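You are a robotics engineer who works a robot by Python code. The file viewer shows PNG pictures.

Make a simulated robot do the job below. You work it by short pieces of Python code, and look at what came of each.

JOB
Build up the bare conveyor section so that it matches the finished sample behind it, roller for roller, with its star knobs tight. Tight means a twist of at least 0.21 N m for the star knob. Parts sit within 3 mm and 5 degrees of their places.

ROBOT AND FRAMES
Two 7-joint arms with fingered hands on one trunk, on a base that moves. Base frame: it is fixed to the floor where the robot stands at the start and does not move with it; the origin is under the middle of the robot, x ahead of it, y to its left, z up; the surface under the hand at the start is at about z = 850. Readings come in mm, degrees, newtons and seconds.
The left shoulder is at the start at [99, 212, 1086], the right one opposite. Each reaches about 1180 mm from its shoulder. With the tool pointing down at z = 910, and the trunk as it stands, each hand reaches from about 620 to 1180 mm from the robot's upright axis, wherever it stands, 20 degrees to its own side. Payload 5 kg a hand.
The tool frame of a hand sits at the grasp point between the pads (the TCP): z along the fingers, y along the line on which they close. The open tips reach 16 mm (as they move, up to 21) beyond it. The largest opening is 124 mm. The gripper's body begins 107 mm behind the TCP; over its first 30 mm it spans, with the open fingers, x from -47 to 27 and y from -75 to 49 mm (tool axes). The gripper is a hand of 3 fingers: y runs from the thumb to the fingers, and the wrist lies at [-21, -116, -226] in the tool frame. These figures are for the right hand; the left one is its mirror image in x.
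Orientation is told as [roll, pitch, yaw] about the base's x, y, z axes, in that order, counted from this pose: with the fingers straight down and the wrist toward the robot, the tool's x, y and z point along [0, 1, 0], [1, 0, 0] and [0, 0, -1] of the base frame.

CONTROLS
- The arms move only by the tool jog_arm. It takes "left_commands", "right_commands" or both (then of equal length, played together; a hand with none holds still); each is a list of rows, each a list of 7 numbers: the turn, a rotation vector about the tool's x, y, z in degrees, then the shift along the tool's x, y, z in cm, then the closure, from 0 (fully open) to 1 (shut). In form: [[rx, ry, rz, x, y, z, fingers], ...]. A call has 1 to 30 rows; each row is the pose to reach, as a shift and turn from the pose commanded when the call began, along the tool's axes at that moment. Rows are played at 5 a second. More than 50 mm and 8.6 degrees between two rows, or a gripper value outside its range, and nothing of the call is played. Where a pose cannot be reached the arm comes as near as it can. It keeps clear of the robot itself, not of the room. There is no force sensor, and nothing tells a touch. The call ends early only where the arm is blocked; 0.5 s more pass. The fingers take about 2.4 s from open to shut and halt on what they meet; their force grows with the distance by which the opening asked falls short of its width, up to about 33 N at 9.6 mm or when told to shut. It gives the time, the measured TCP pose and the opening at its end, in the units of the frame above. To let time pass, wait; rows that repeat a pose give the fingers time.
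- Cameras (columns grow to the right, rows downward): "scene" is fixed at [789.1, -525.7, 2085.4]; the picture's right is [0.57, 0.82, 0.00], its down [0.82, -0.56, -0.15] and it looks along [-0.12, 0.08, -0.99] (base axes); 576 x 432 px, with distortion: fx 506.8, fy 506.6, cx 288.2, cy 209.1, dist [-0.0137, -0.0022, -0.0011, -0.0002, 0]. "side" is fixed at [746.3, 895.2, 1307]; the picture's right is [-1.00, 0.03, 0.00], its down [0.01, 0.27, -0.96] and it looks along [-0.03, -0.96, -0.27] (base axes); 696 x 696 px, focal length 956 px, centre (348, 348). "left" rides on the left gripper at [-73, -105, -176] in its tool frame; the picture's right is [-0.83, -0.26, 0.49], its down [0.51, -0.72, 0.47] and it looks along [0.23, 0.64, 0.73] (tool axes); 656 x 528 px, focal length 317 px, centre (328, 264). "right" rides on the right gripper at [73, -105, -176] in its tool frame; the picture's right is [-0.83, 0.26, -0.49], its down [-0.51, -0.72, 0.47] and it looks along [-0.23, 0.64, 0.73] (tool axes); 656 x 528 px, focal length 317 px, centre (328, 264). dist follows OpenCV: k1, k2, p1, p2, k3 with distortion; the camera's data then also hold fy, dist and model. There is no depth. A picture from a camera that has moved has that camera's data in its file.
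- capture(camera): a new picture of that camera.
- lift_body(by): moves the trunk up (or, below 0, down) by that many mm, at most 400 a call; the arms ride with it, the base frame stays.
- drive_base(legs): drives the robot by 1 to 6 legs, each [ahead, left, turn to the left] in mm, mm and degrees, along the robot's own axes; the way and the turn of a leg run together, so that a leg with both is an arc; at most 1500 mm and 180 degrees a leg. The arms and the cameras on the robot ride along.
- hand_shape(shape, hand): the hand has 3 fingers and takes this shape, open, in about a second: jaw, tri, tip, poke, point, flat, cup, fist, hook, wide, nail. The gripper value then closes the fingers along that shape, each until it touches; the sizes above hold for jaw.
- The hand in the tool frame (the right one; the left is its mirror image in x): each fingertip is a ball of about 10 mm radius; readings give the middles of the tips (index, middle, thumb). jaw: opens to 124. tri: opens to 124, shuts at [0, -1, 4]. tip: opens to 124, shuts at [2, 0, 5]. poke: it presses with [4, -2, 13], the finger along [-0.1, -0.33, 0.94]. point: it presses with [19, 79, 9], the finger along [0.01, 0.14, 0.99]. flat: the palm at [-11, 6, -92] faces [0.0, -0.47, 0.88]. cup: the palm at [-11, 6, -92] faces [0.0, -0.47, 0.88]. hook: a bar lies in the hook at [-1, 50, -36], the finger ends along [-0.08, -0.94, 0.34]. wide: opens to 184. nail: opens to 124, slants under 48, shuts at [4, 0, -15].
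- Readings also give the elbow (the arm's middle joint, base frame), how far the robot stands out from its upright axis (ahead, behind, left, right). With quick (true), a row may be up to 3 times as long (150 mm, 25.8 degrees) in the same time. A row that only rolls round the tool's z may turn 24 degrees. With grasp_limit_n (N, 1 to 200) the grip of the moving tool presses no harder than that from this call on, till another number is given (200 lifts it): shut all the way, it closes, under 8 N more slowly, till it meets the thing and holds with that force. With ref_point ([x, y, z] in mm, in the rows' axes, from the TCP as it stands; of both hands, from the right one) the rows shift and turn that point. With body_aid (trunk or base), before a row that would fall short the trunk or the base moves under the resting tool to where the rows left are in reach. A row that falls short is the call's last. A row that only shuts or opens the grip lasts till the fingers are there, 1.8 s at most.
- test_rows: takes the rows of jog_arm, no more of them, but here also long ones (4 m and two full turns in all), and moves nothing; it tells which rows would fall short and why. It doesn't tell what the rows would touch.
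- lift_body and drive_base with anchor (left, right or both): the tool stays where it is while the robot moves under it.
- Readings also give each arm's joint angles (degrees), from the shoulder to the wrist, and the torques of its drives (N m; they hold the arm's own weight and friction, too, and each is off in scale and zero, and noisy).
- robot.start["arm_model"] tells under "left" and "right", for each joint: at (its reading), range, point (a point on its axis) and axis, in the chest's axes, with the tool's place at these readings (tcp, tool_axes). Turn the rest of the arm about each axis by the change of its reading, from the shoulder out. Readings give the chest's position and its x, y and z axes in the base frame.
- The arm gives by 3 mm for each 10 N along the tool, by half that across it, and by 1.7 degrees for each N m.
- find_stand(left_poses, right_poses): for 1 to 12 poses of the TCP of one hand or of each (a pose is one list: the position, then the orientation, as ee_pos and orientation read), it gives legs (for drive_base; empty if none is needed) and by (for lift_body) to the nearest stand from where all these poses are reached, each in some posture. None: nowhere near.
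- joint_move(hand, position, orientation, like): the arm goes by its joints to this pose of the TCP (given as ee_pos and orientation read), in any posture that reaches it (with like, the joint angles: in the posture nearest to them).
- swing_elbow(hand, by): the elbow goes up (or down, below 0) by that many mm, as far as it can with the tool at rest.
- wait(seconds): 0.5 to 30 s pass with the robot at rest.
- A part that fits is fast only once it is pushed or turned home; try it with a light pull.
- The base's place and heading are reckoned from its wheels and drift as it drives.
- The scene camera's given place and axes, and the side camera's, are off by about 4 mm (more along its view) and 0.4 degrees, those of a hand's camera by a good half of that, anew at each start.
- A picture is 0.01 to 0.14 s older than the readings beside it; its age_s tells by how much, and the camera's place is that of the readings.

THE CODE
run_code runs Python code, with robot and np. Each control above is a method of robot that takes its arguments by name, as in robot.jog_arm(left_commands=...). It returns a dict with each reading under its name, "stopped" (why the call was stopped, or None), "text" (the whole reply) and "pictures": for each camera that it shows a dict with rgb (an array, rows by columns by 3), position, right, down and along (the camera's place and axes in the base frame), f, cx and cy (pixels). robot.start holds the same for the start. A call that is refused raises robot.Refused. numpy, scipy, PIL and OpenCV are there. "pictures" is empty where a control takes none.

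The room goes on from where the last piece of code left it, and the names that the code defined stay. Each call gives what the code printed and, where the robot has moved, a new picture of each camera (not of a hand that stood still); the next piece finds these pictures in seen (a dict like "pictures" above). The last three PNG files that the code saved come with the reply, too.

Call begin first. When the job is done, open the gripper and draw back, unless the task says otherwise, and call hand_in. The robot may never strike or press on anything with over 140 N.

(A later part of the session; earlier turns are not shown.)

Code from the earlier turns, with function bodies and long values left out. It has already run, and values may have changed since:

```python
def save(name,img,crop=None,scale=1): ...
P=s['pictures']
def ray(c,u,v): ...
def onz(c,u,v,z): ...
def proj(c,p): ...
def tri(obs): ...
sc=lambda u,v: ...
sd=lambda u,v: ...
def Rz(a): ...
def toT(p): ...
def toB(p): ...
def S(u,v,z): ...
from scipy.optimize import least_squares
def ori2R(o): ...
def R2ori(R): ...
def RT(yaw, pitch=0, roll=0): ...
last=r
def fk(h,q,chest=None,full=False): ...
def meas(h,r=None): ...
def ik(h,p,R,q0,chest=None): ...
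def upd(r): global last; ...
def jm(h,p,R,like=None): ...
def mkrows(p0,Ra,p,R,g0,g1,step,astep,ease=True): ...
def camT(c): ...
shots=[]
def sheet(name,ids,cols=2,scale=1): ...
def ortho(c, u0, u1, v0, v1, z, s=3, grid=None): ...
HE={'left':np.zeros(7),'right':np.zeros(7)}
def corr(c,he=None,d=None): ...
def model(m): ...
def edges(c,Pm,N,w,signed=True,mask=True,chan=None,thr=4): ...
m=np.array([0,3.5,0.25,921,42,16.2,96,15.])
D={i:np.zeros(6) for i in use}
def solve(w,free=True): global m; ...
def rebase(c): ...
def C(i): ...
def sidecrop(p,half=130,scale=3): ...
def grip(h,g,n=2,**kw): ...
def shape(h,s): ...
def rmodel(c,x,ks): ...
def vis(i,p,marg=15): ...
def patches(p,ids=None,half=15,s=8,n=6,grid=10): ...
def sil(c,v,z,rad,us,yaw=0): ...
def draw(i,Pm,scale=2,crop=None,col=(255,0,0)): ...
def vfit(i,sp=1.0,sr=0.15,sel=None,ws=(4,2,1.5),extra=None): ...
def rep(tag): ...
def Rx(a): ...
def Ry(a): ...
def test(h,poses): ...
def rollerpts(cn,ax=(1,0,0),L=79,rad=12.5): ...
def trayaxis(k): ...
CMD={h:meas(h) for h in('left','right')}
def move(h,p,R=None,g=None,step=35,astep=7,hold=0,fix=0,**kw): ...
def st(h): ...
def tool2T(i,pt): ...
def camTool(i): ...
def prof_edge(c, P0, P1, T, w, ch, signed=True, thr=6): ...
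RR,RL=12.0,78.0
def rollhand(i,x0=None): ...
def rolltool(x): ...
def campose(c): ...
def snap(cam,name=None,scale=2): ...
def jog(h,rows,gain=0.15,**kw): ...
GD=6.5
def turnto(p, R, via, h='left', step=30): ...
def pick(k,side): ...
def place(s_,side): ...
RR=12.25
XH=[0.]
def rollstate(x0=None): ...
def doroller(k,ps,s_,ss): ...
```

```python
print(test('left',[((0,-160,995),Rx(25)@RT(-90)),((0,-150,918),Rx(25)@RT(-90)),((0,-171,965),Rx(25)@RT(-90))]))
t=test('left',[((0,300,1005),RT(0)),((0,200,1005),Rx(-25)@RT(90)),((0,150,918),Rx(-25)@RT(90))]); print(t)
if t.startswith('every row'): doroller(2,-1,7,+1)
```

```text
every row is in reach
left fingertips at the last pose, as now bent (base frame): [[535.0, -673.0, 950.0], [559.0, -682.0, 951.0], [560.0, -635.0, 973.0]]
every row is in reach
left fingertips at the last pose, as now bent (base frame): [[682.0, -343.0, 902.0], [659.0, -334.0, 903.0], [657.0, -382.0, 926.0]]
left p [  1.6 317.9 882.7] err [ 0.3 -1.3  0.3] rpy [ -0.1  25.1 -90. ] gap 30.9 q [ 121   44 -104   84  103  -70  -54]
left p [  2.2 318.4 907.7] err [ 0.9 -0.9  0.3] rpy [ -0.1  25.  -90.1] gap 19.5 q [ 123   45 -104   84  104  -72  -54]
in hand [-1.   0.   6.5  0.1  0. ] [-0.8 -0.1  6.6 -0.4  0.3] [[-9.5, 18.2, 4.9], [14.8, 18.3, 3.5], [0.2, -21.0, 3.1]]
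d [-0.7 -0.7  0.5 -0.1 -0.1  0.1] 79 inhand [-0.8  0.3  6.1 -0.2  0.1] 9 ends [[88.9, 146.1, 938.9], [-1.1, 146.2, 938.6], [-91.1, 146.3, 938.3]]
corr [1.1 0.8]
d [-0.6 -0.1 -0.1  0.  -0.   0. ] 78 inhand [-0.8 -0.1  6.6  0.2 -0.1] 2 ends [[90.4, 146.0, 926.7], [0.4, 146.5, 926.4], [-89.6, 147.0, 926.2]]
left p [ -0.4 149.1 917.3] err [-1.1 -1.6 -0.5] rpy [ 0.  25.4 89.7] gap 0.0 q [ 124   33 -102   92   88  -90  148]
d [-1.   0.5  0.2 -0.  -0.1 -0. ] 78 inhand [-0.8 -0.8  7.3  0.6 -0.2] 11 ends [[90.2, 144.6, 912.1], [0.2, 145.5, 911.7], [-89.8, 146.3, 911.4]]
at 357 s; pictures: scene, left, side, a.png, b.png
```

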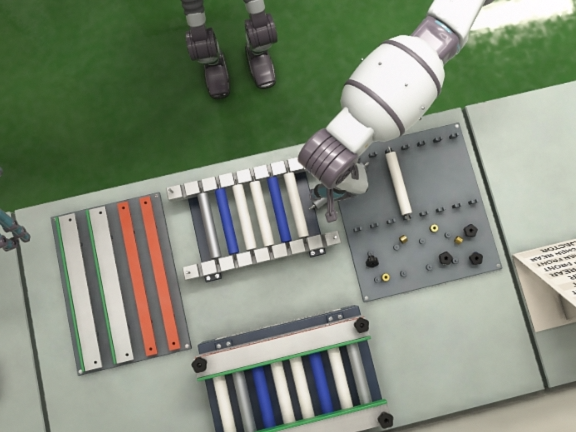

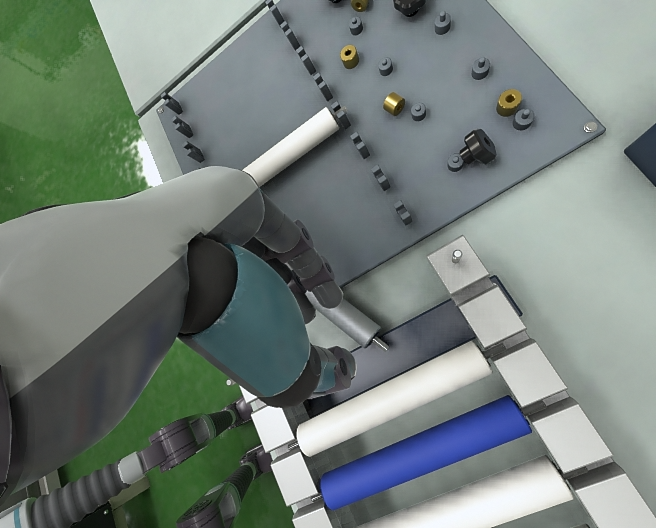

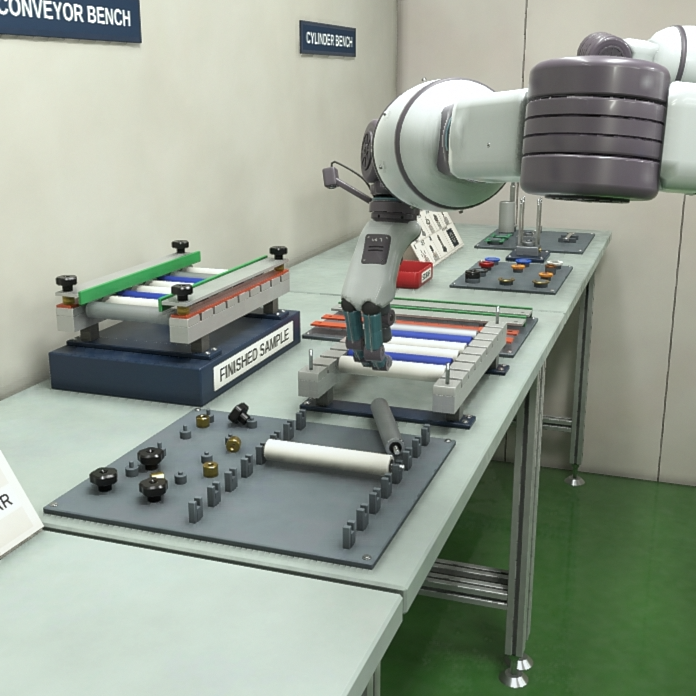

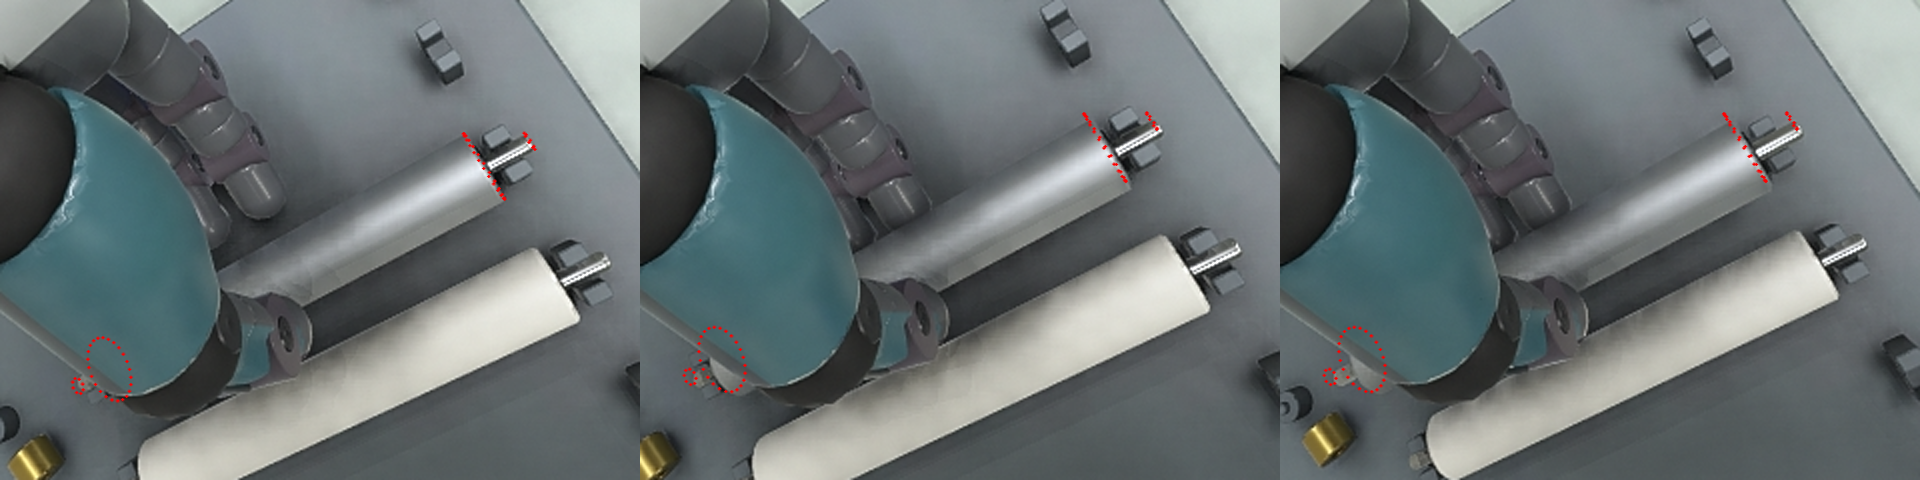

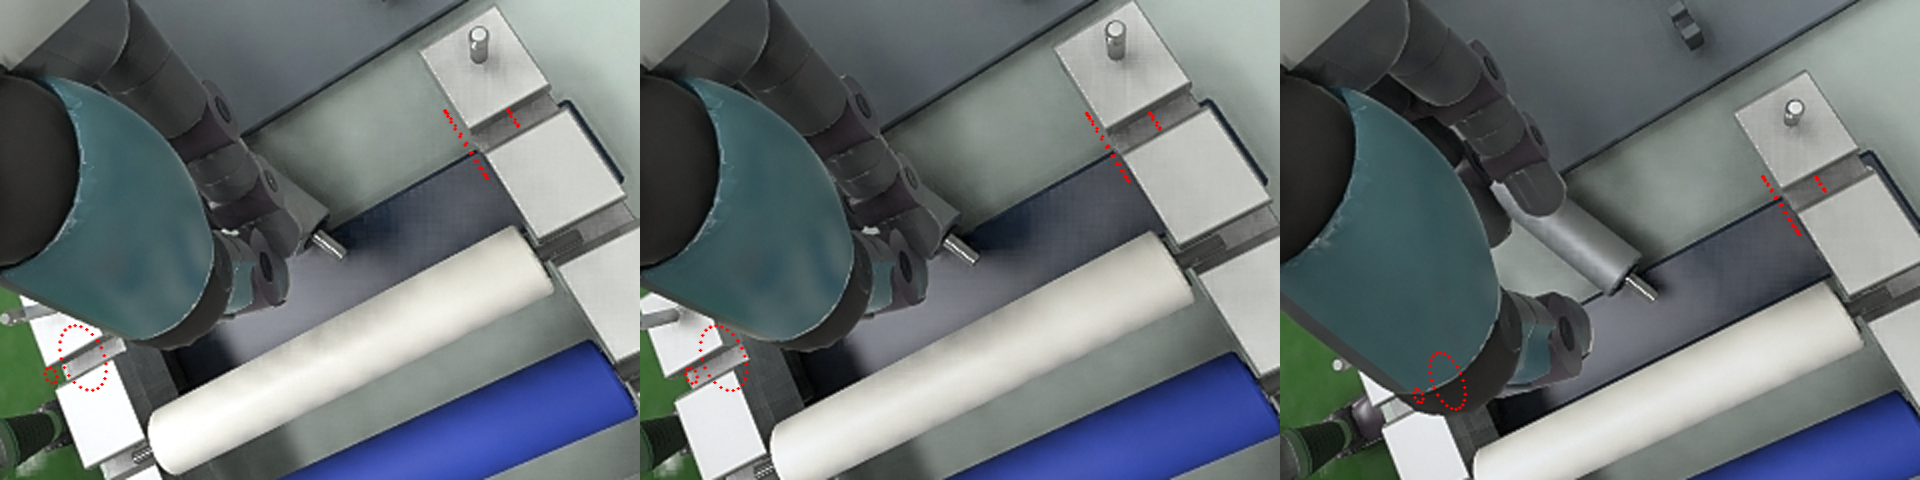

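```python
move('left',(0,200,1010),step=20)
ids=[]
for p,R in [((-10,330,1010),RT(20)),((20,330,1000),RT(-40)),((40,260,1000),RT(-80))]:
    move('left',p,R); i=snap('left'); vfit(i); ids.append(i)
move('left',(0,420,1050),RT(-40)); j=snap('scene'); ids.append(j)
sheet('a.png',ids[:3]+[j])
save('b.png',np.hstack([ortho(C(i),-130,110,90,330,866,2.5,20) for i in ids[:3]]))
```

```text
at 367 s; pictures: scene, left, side, a.png, b.png
```

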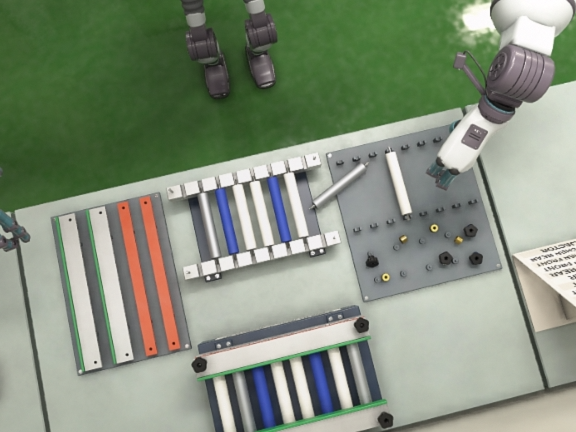

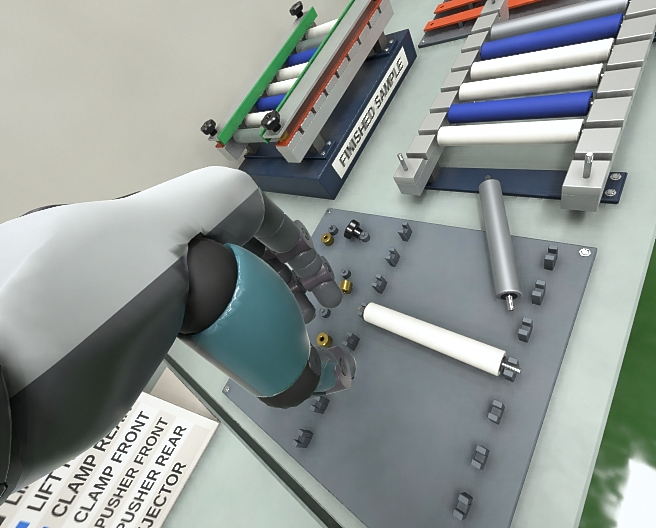

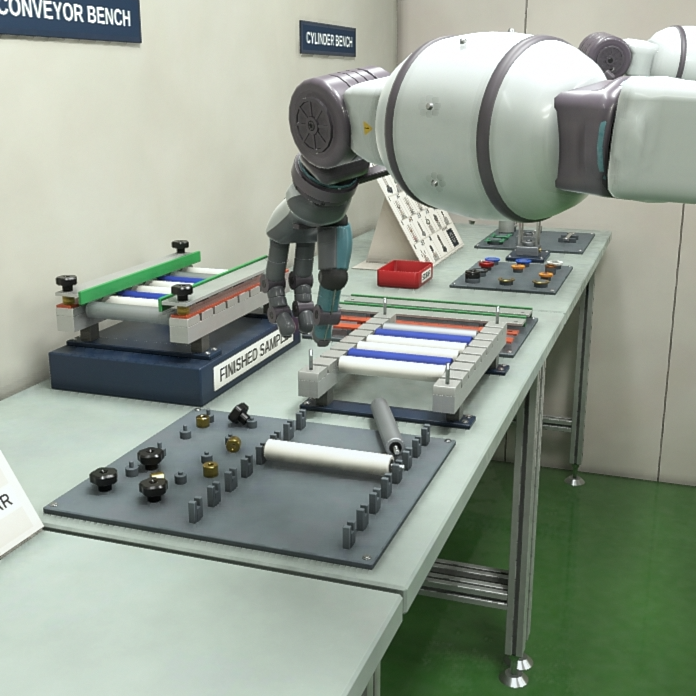

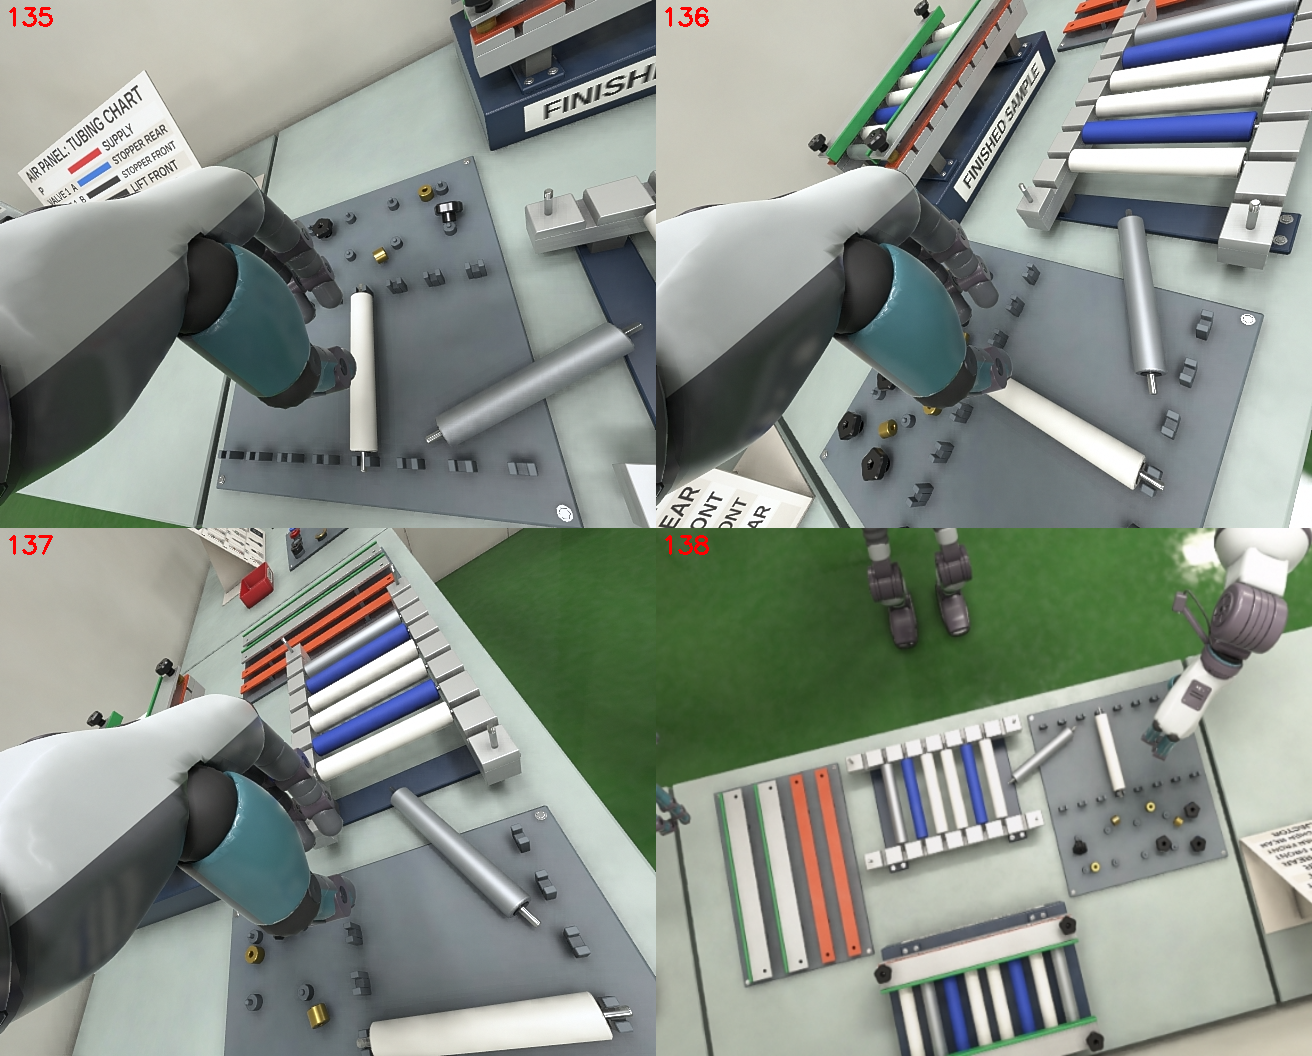

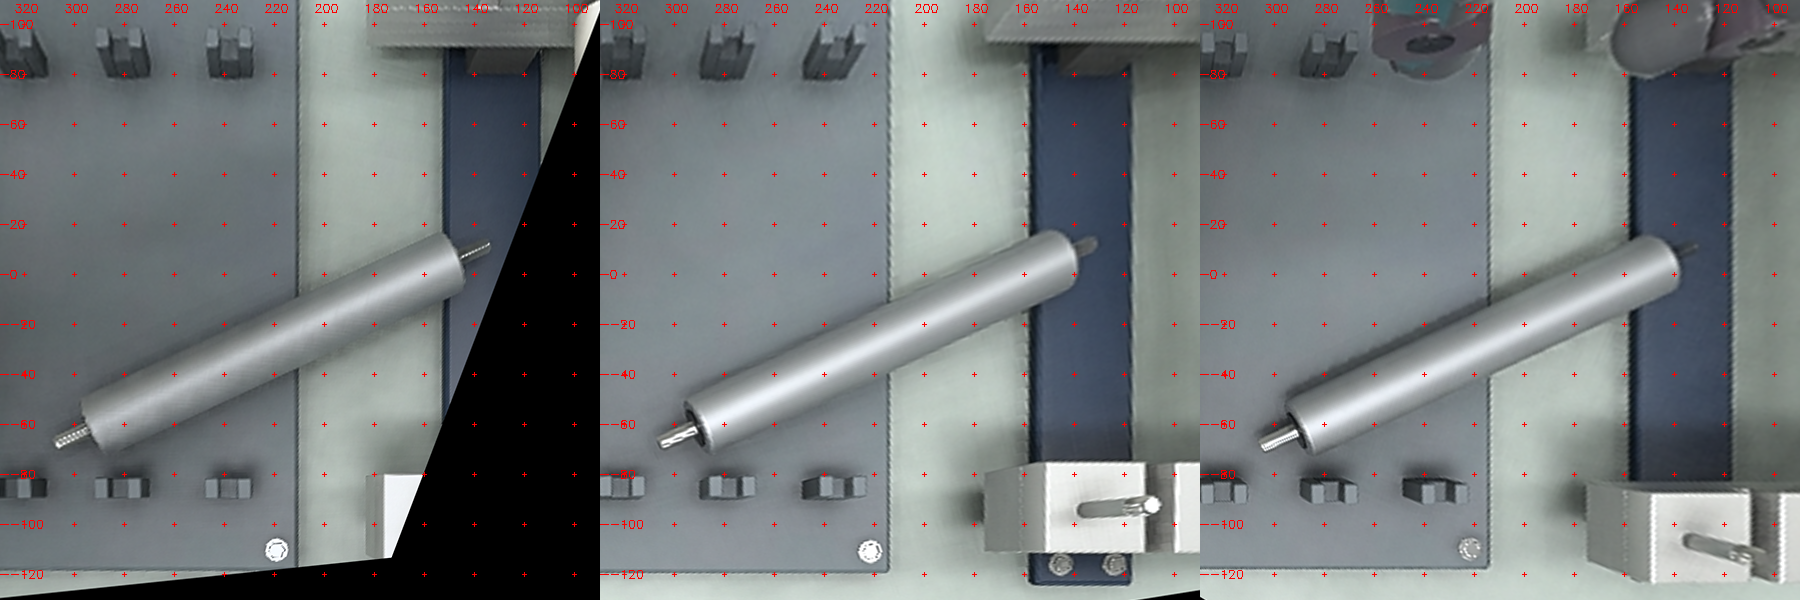

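```python
def cylfit(ids,A,B,rad=12.25,ts=np.arange(.05,.96,.05),ws=(4,2.5,1.5)):
    A=np.array(A,float);B=np.array(B,float); ax=(B-A)/np.linalg.norm(B-A); s1=np.cross(ax,[0,0,1.]); s1/=np.linalg.norm(s1); s2=np.cross(s1,ax)
    def ends(x): return A+x[0]*s1+x[1]*s2,B+x[2]*s1+x[3]*s2
    def mod(c,x):
        a,b=ends(x); ax=(b-a)/np.linalg.norm(b-a); d=c['position']-a; d-=ax*(d@ax); L=np.linalg.norm(d); e1=d/L; e2=np.cross(ax,e1); cb=rad/L; sb=np.sqrt(1-cb*cb)
        P0=np.array([a+t*(b-a)+rad*(cb*e1+s_*sb*e2) for s_ in(1,-1) for t in ts]); N=np.array([cb*e1+s_*sb*e2 for s_ in(1,-1) for t in ts])
        return P0,P0+N,np.tile(ax,(len(P0),1))
    x=np.zeros(4)
    for w in ws:
        obs={i:prof_edge(C(i),*mod(C(i),x),w,shots[i]['rgb'].astype(float),False) for i in ids}
        f=lambda x:np.concatenate([((proj(C(i),mod(C(i),x)[0])-obs[i][1])*obs[i][2]).sum(1)[obs[i][0]] for i in ids]+[x/10])
        x=least_squares(f,x,loss='cauchy',f_scale=.6).x
    return ends(x)
A,B=cylfit([135,136,137],(-61,292,868.5),(5,148,869)); print(A,B)
cn=(A+B)/2; ax=(A-B)/np.linalg.norm(A-B); print(cn,ax,np.degrees(np.arctan2(ax[1],ax[0]))-90)
save('a.png',np.hstack([draw(135,rollerpts(cn,ax,RL,RR),3,(400,300,656,480)),draw(136,rollerpts(cn,ax,RL,RR),2.7,(420,200,560,400)),draw(137,rollerpts(cn,ax,RL,RR),3,(370,240,570,420))]))
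```

```text
[-61.9 291.6 872.2] [  5.  148.  873.3]
[-28.4 219.8 872.8] [-0.4  0.9 -0. ] 24.996288287840756
at 367 s; pictures: a.png
```

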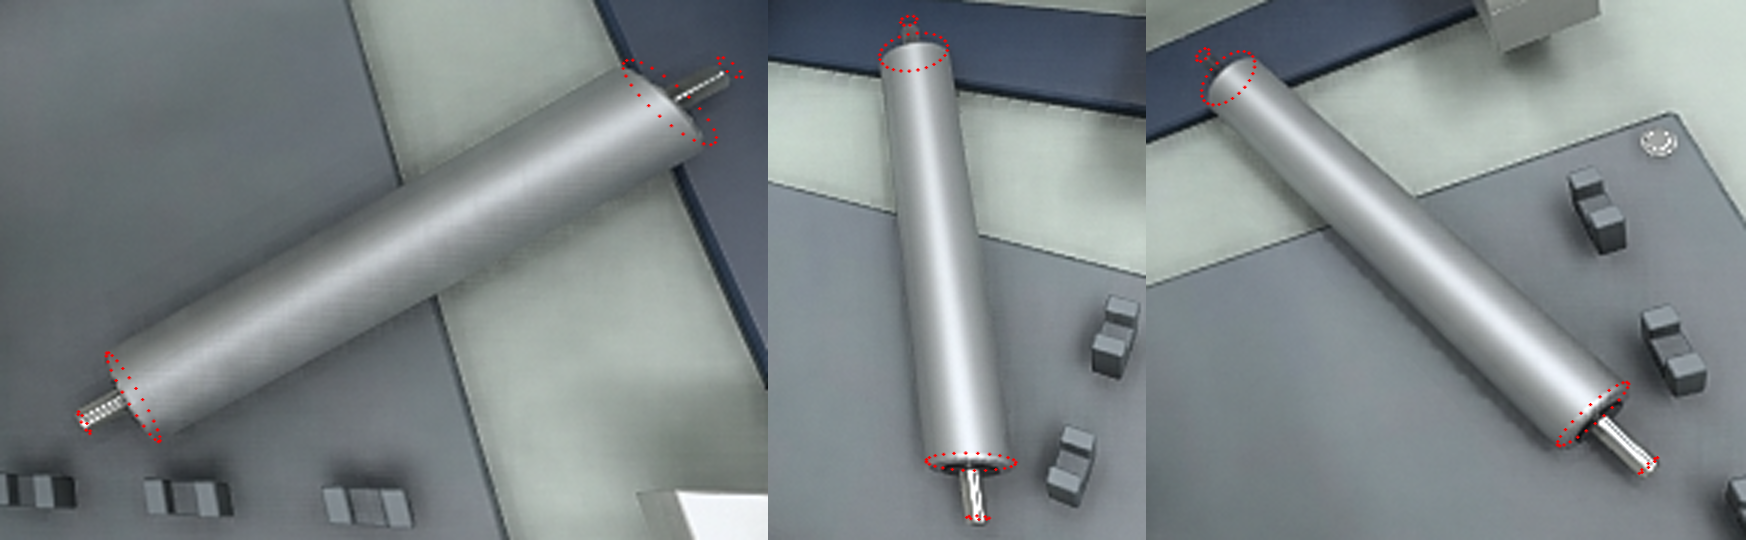

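```python
def px(i,x,y,x0,y0,s): return (C(i),x0+(x+.5)/s-.5,y0+(y+.5)/s-.5)
a=tri([px(135,82,421,400,300,3),px(136,209,521,420,200,2.7),px(137,503,467,370,240,3)]); b=tri([px(135,726,76,400,300,3),px(136,141,26,420,200,2.7),px(137,61,57,370,240,3)])
print(a,b,np.linalg.norm(a[0]-b[0]))
print(tri([(C(135),565,513),(C(136),1248-656,320),px(137,512,142,370,240,3)]))
print([D[i] for i in(135,136,137)])
```

```text
(array([-68.1, 305.7, 871.4]), [array([0. , 0.4]), array([-0.1, -0.5]), array([0. , 0.4])]) (array([ 10.2, 135.7, 871.8]), [array([-0.6, -0.7]), array([ 0.6, -0.3]), array([0.1, 0.3])]) 187.11642935620176
(array([-111. ,  218.7,  857.2]), [array([0.1, 0.5]), array([-0.1, -0.6]), array([0.1, 0.5])])
[array([ 0.2, -0.1,  0.2, -0. , -0. ,  0. ]), array([-0.9,  0.3, -0.5,  0. ,  0.1, -0.1]), array([ 0.2,  0.7, -0.3,  0.1,  0. , -0. ])]
at 367 s; pictures: none, as the robot has not moved
```

```python
cn=np.array([-29,220.7,871.]); R=RT(24.8)
move('left',(cn[0],cn[1],1000),R,g=0.72); move('left',cn+[0,0,45],R,step=20)
i=snap('left'); a=draw(i,rollerpts(cn,ax,RL,RR),2,(200,200,520,440))
move('left',cn+[0,0,15],R,step=8); st('left')
move('left',cn+[0,0,3.5],R,step=4,gain=0); st('left'); print(last['left_fingertips'])
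grip('left',1.0,3,grasp_limit_n=20); st('left'); print(last['left_fingertips'])
GD=3.5
i=snap('left'); b=draw(i,tool2T(i,rolltool([0,0,GD,0,0])),2,(200,200,520,440)); print(rollhand(i,[0,0,GD,0,0]))
move('left',cn+[0,0,20],R,step=5,gain=0); upd(robot.wait(seconds=1.5)); st('left'); print(last['left_fingertips'])
i=snap('left'); print(rollhand(i,[0,0,GD,0,0])); save('a.png',np.hstack([a,b,draw(i,tool2T(i,rolltool([0,0,GD,0,0])),2,(200,200,520,440))]))
```

```text
left p [-29.5 220.4 885.4] err [-0.4 -0.2 -0.5] rpy [ 0.   0.  24.6] gap 33.5 q [ 123   44 -110  112   49  -78  102]
left p [-29.6 221.4 874.2] err [-0.6  0.7 -0.3] rpy [-0.   0.1 24.7] gap 33.6 q [ 122   44 -110  112   48  -78  103]
[[-8.7, 26.5, 4.9], [16.5, 27.2, 5.5], [0.1, -28.3, 3.1]]
left p [-29.5 221.3 874. ] err [-0.5  0.6 -0.5] rpy [ 0.   0.  24.6] gap 18.9 q [ 122   44 -110  112   48  -78  103]
[[-7.9, 18.2, 4.5], [14.3, 19.2, 4.7], [-0.1, -21.3, 3.3]]
(array([-0.1, -1.9,  3.2,  0.7,  0.8]), 31)
left p [-28.9 222.2 890.3] err [ 0.1  1.5 -0.7] rpy [-0.  -0.1 25.1] gap 18.1 q [ 123   44 -109  112   49  -79  102]
[[-8.4, 17.4, 5.3], [14.3, 19.2, 4.7], [0.1, -20.9, 5.1]]
(array([-0.4, -2. ,  3.4,  1.6,  0.1]), 30)
at 377 s; pictures: scene, left, side, a.png
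```

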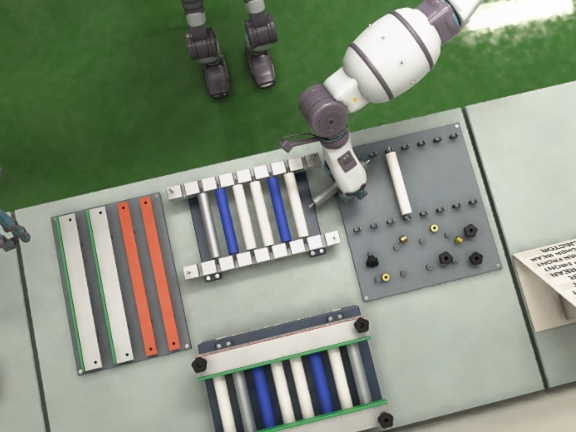

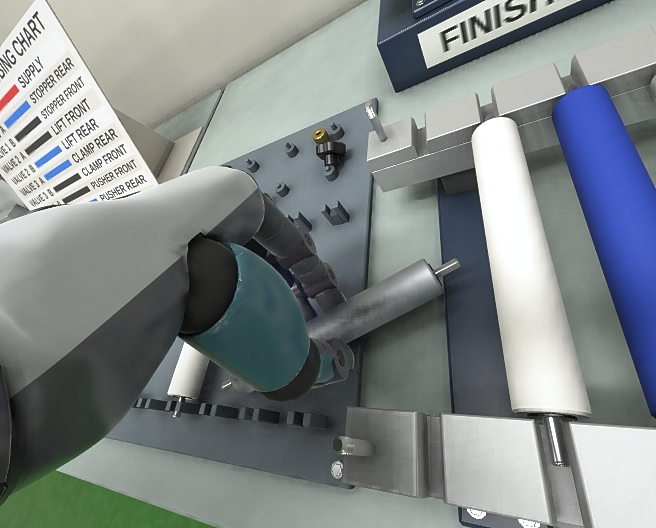

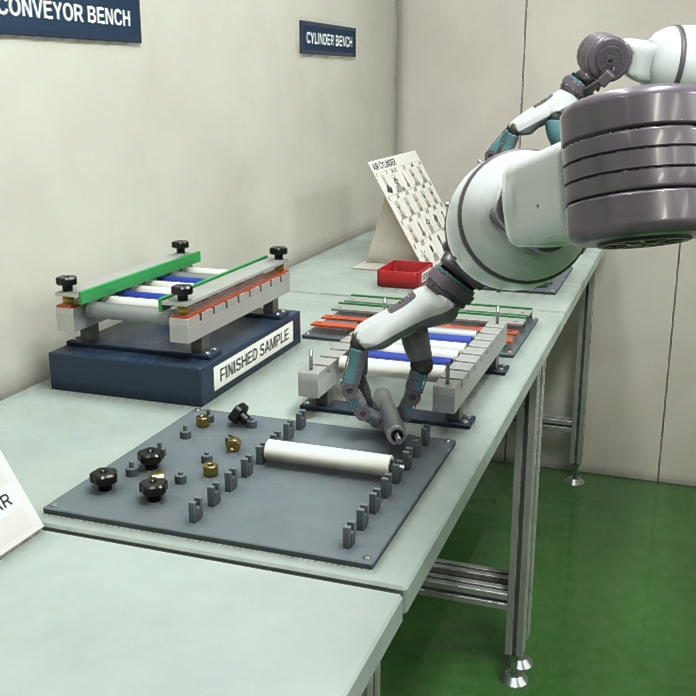

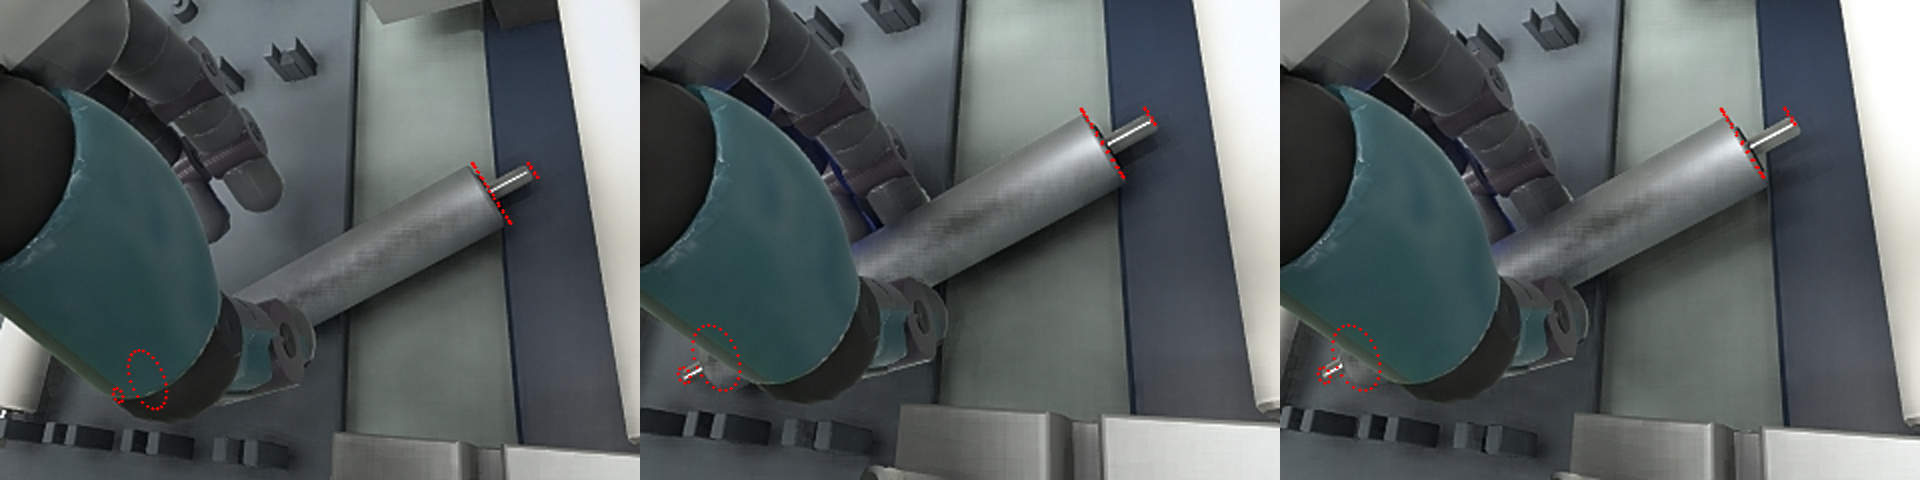

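```python
# calibrate fixed cameras on the rails and known points
def fitfixed(i,ws=(6,4,2.5,1.5)):
    h=shots[i]['cam']; Pm,N=model(m); he=HE[h].copy()
    for w in ws:
        c=corr(shots[i],he); ok,q,n,s_=edges(c,Pm,N,w); ok&=s_>0.15
        def f(x):
            e=((proj(corr(shots[i],np.r_[x,0]),Pm[ok])-q[ok])*n[ok]).sum(1)/0.4
            return np.r_[np.sign(e)*np.sqrt(np.log1p(e*e))*0.6,x[:3]/5,x[3:]/.4]
        he[:6]=least_squares(f,he[:6]).x
    return he
c0=camT(P['side']); c0['cam']='side'; shots.append(c0); i0=len(shots)-1
pts=[((-96,171,919.5),sd(1253,490)),((96,171,919.5),sd(843,447)),((-96,-171,919.5),sd(1402,310)),((96,-171,919.5),sd(1064,283)),((-111,218.7,857.5),sd(1254,662))]
f=lambda x:np.r_[np.concatenate([proj(corr(c0,np.r_[x,0]),p)-o[1:] for p,o in pts])/.4,x[:3]/5,x[3:]/.4]
s_=least_squares(f,np.zeros(6)); HE['side'][:6]=s_.x; print(s_.x,s_.fun[:10]*.4)
j=snap('side'); ft=np.array(last['left_fingertips'])
save('a.png',draw(j,np.vstack([tool2T(i,ft),tool2T(i,rolltool([0,0,GD,0,0]))]),10,(335,360,435,460)))
```

```text
[ 7.7  3.9  5.1  0.  -0.2 -0.2] [-0.4 -0.2  0.4 -0.1 -0.6  0.1  0.2 -0.2  0.4  0.4]
at 377 s; pictures: a.png
```

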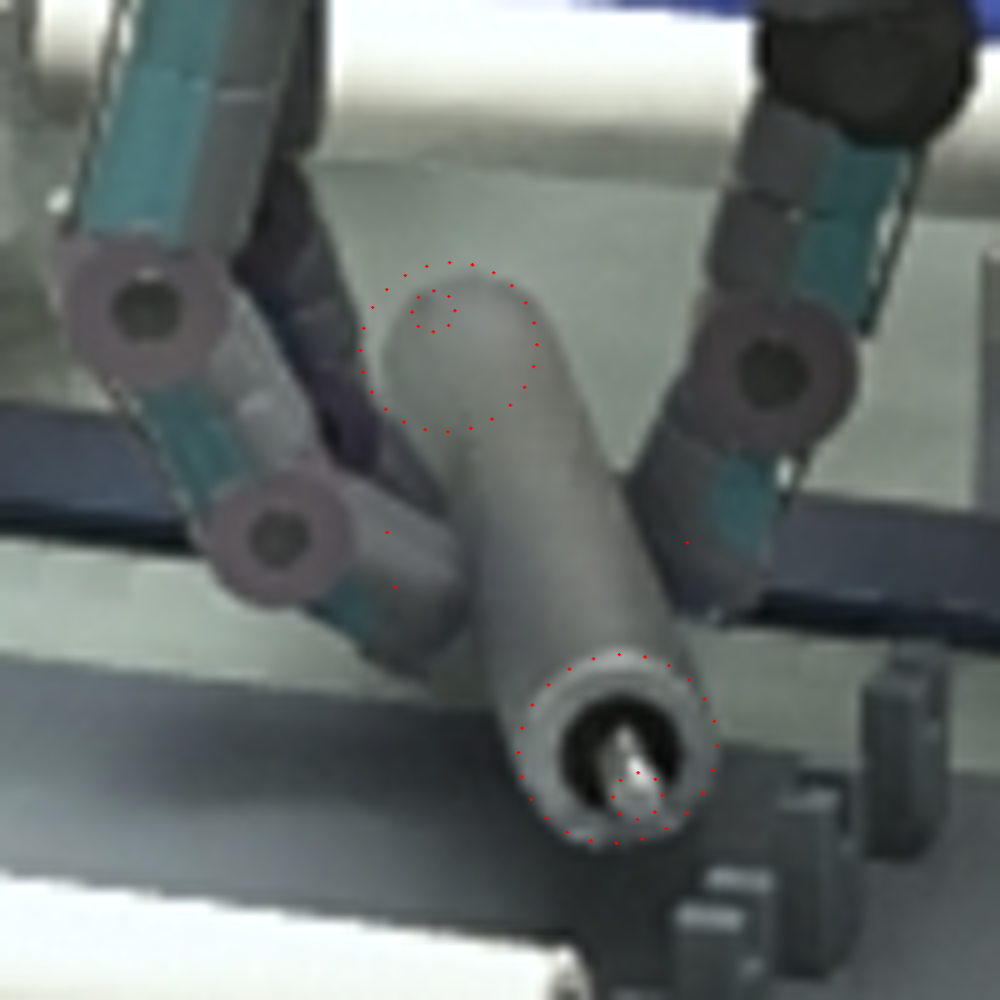

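```python
def chk(): 
    print('gap',last['left_finger_gap'],end='; '); assert last['left_finger_gap']>14
move('left',(cn[0],cn[1],968),step=10); chk()
move('left',(-10,225,968),Rx(-12)@RT(58),step=10,astep=3); chk()
R=Rx(-25)@RT(90); up=-R[:,2]
move('left',(0,215,968),R,step=10,astep=3); chk()
i=snap('left'); x,n=rollhand(i,[0,-1,GD,0,0]); print(x,n); XH[0]=x[0]; a=draw(i,tool2T(i,rolltool(x)),2,(200,200,520,440))
move('left',np.array([0,147,960])+up*GD,R,step=10); chk()
move('left',np.array([0,147,938])+up*GD,R,step=8); chk()
i,x,ends=rollstate([0,-1,GD,0,0]); save('a.png',np.hstack([a,draw(i,tool2T(i,rolltool(x)),2,(200,200,520,440))]))
```

```text
gap 18.7; gap 18.6; gap 18.5; [-0.4 -2.2  2.6 -0.3  1.4] 32
gap 18.5; gap 18.5; d [-0.  -0.9 -0.2 -0.  -0.1  0.1] 77 inhand [-0.4 -2.4  2.5 -0.2  1.5] 30 ends [[88.1, 145.9, 940.2], [-1.9, 145.1, 939.3], [-91.9, 144.3, 938.4]]
at 389 s; pictures: scene, left, side, a.png
```

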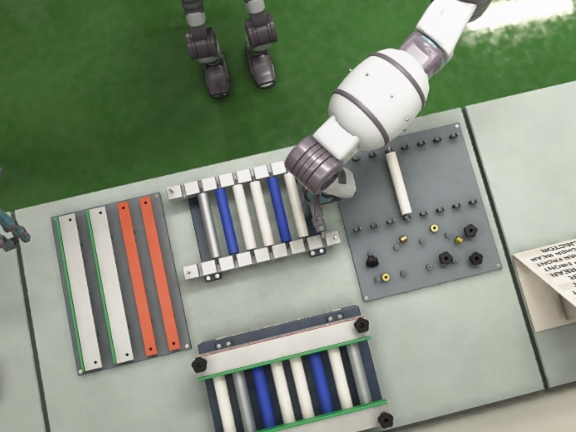

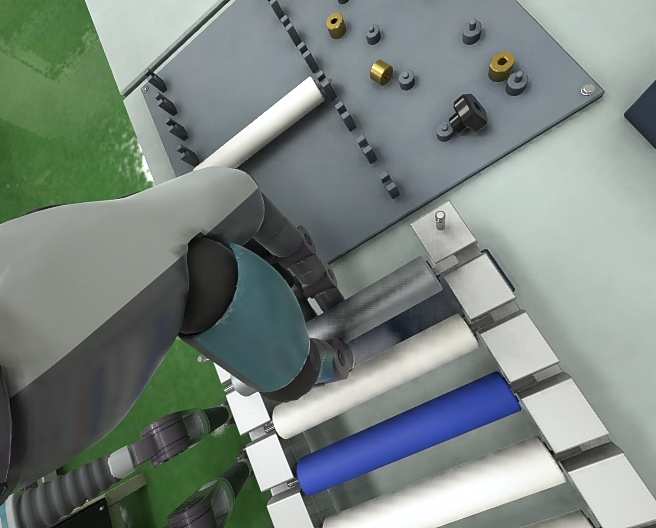

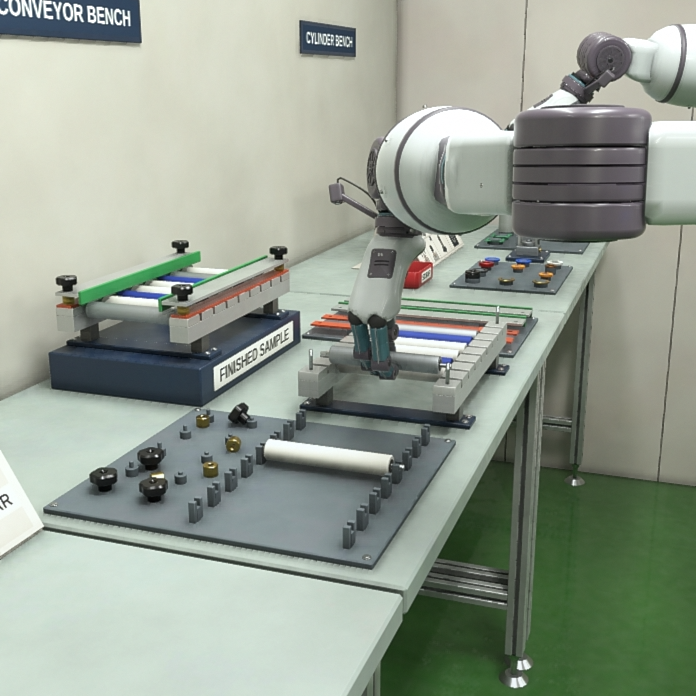

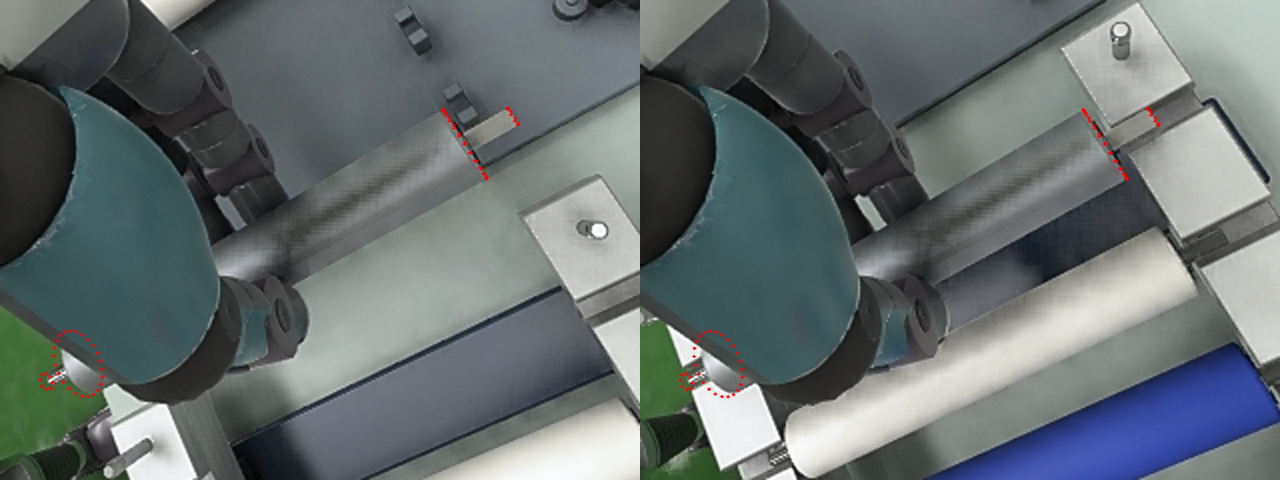

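```python
def seat(v,R,e):
    up=-R[:,2]; p=CMD['left'][0]+[e[0],e[1],0]
    move('left',p+[0,0,-12],R,step=4,gain=0); chk(); i,x,ends=rollstate([0,-1,GD,0,0]); b=draw(i,tool2T(i,rolltool(x)),2,(200,200,520,440))
    e=np.array([0,v])-ends[1,:2]; assert np.abs(e).max()<2.5
    p[:2]+=0.5*e
    move('left',p+[0,0,-26],R,step=4,gain=0); st('left'); chk(); i,x,ends=rollstate([0,-1,GD,0,0]); a=draw(i,tool2T(i,rolltool(x)),2,(200,200,520,440))
    assert ends[:,2].max()<918.5
    grip('left',0.76,3); move('left',CMD['left'][0]+up*50,R,step=10)
    i=snap('left'); vfit(i); save('b.png',np.hstack([b,a,draw(i,rollerpts((0,v,910.5),L=RL,rad=RR),2,(200,200,520,440))]))
seat(147,R,(1.7,1.2))
```

```text
gap 18.5; d [-0.4 -0.1 -0.3  0.  -0.   0.1] 78 inhand [-0.4 -2.4  2.4 -0.3  1.5] 32 ends [[90.9, 146.8, 928.6], [0.9, 146.0, 927.7], [-89.1, 145.2, 926.8]]
left p [  1.9 149.6 915. ] err [ 0.8 -0.7  0. ] rpy [ 0.3 25.  90. ] gap 18.5 q [118  33 -96  91  84 -94 148]
gap 18.5; d [ 0.5 -0.7  1.6 -0.  -0.1  0.1] 77 inhand [-0.4 -2.3  2.5  0.3  1. ] 32 ends [[89.8, 146.3, 913.8], [-0.2, 146.2, 913.2], [-90.3, 146.1, 912.7]]
at 394 s; pictures: scene, left, side, b.png
```

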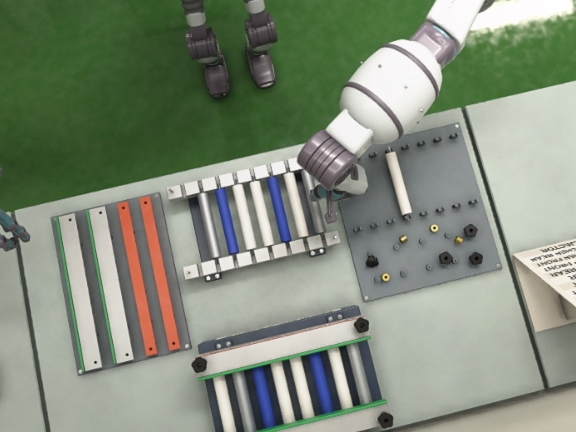

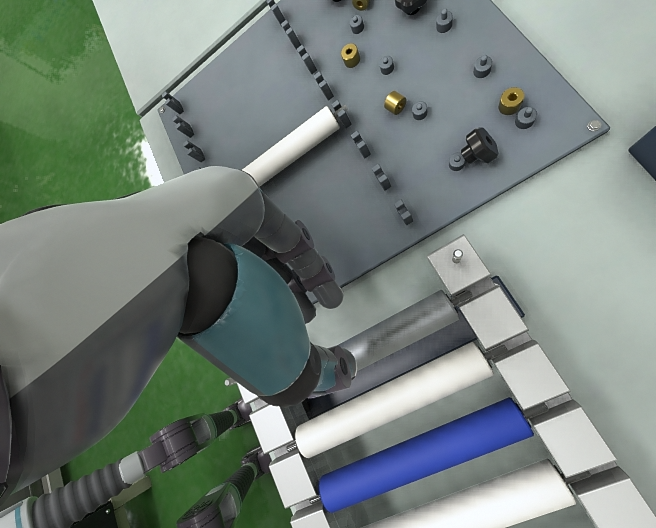

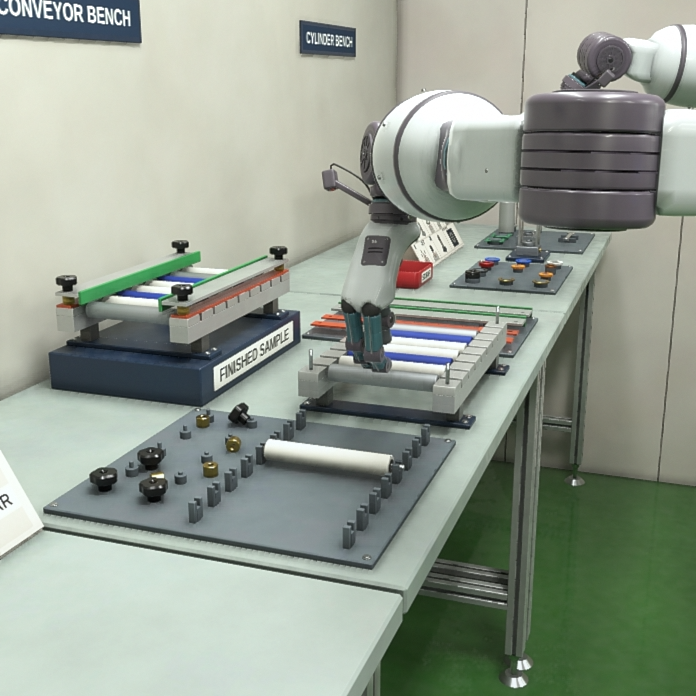

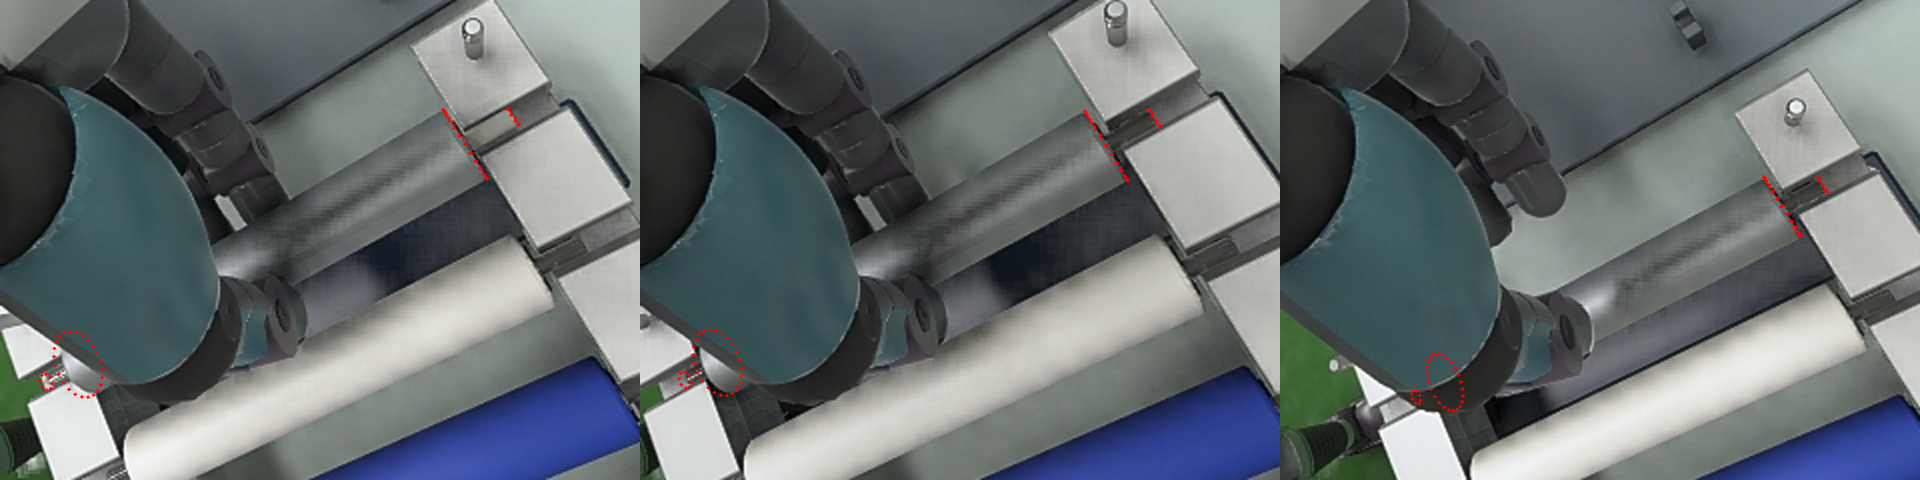

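```python
move('left',(0,200,1000),step=20)
R=Rx(8)@RT(-90); up=-R[:,2]; ax=trayaxis(3)
turnto((1.3,(ax+up*60)[1],1000),R,RT(0))
move('left',ax+up*45,R,step=25,g=0.73); move('left',ax+up*18,R,step=10); move('left',ax+up*GD,R,step=5,gain=0); st('left')
grip('left',1.0,3,grasp_limit_n=18); move('left',CMD['left'][0]+[0,0,25],step=6,gain=0); chk()
i=snap('left'); x,n=rollhand(i,[0,-1,GD,0,0]); print(x,n); XH[0]=x[0]; a=draw(i,tool2T(i,rolltool(x)),2,(200,200,520,440))
R=Rx(25)@RT(-90); up=-R[:,2]
move('left',(0,350,985),R,step=12,astep=3); chk(); move('left',np.array([0,-147,980])+up*GD,R,step=20); chk()
move('left',np.array([0,-147,938])+up*GD,R,step=10); chk()
i,x,ends=rollstate([0,-1,GD,0,0]); save('a.png',np.hstack([a,draw(i,tool2T(i,rolltool(x)),2,(200,200,520,440))]))
```

```text
left p [  1.2 363.3 879.6] err [-0.1 -0.2 -0.4] rpy [  0.2   8.1 -89.9] gap 31.1 q [113  52 -94  80 115 -69 -69]
gap 19.9; [-0.3 -2.   2.1  0.3  1.1] 34
gap 19.8; gap 20.2; gap 20.2; d [ 0.7 -0.   0.1 -0.   0.  -0. ] 78 inhand [-0.3 -1.2  4.  -0.2  0.3] 34 ends [[-90.6, -147.0, 937.0], [-0.6, -146.9, 937.2], [89.4, -146.9, 937.3]]
at 418 s; pictures: scene, left, side, a.png
```

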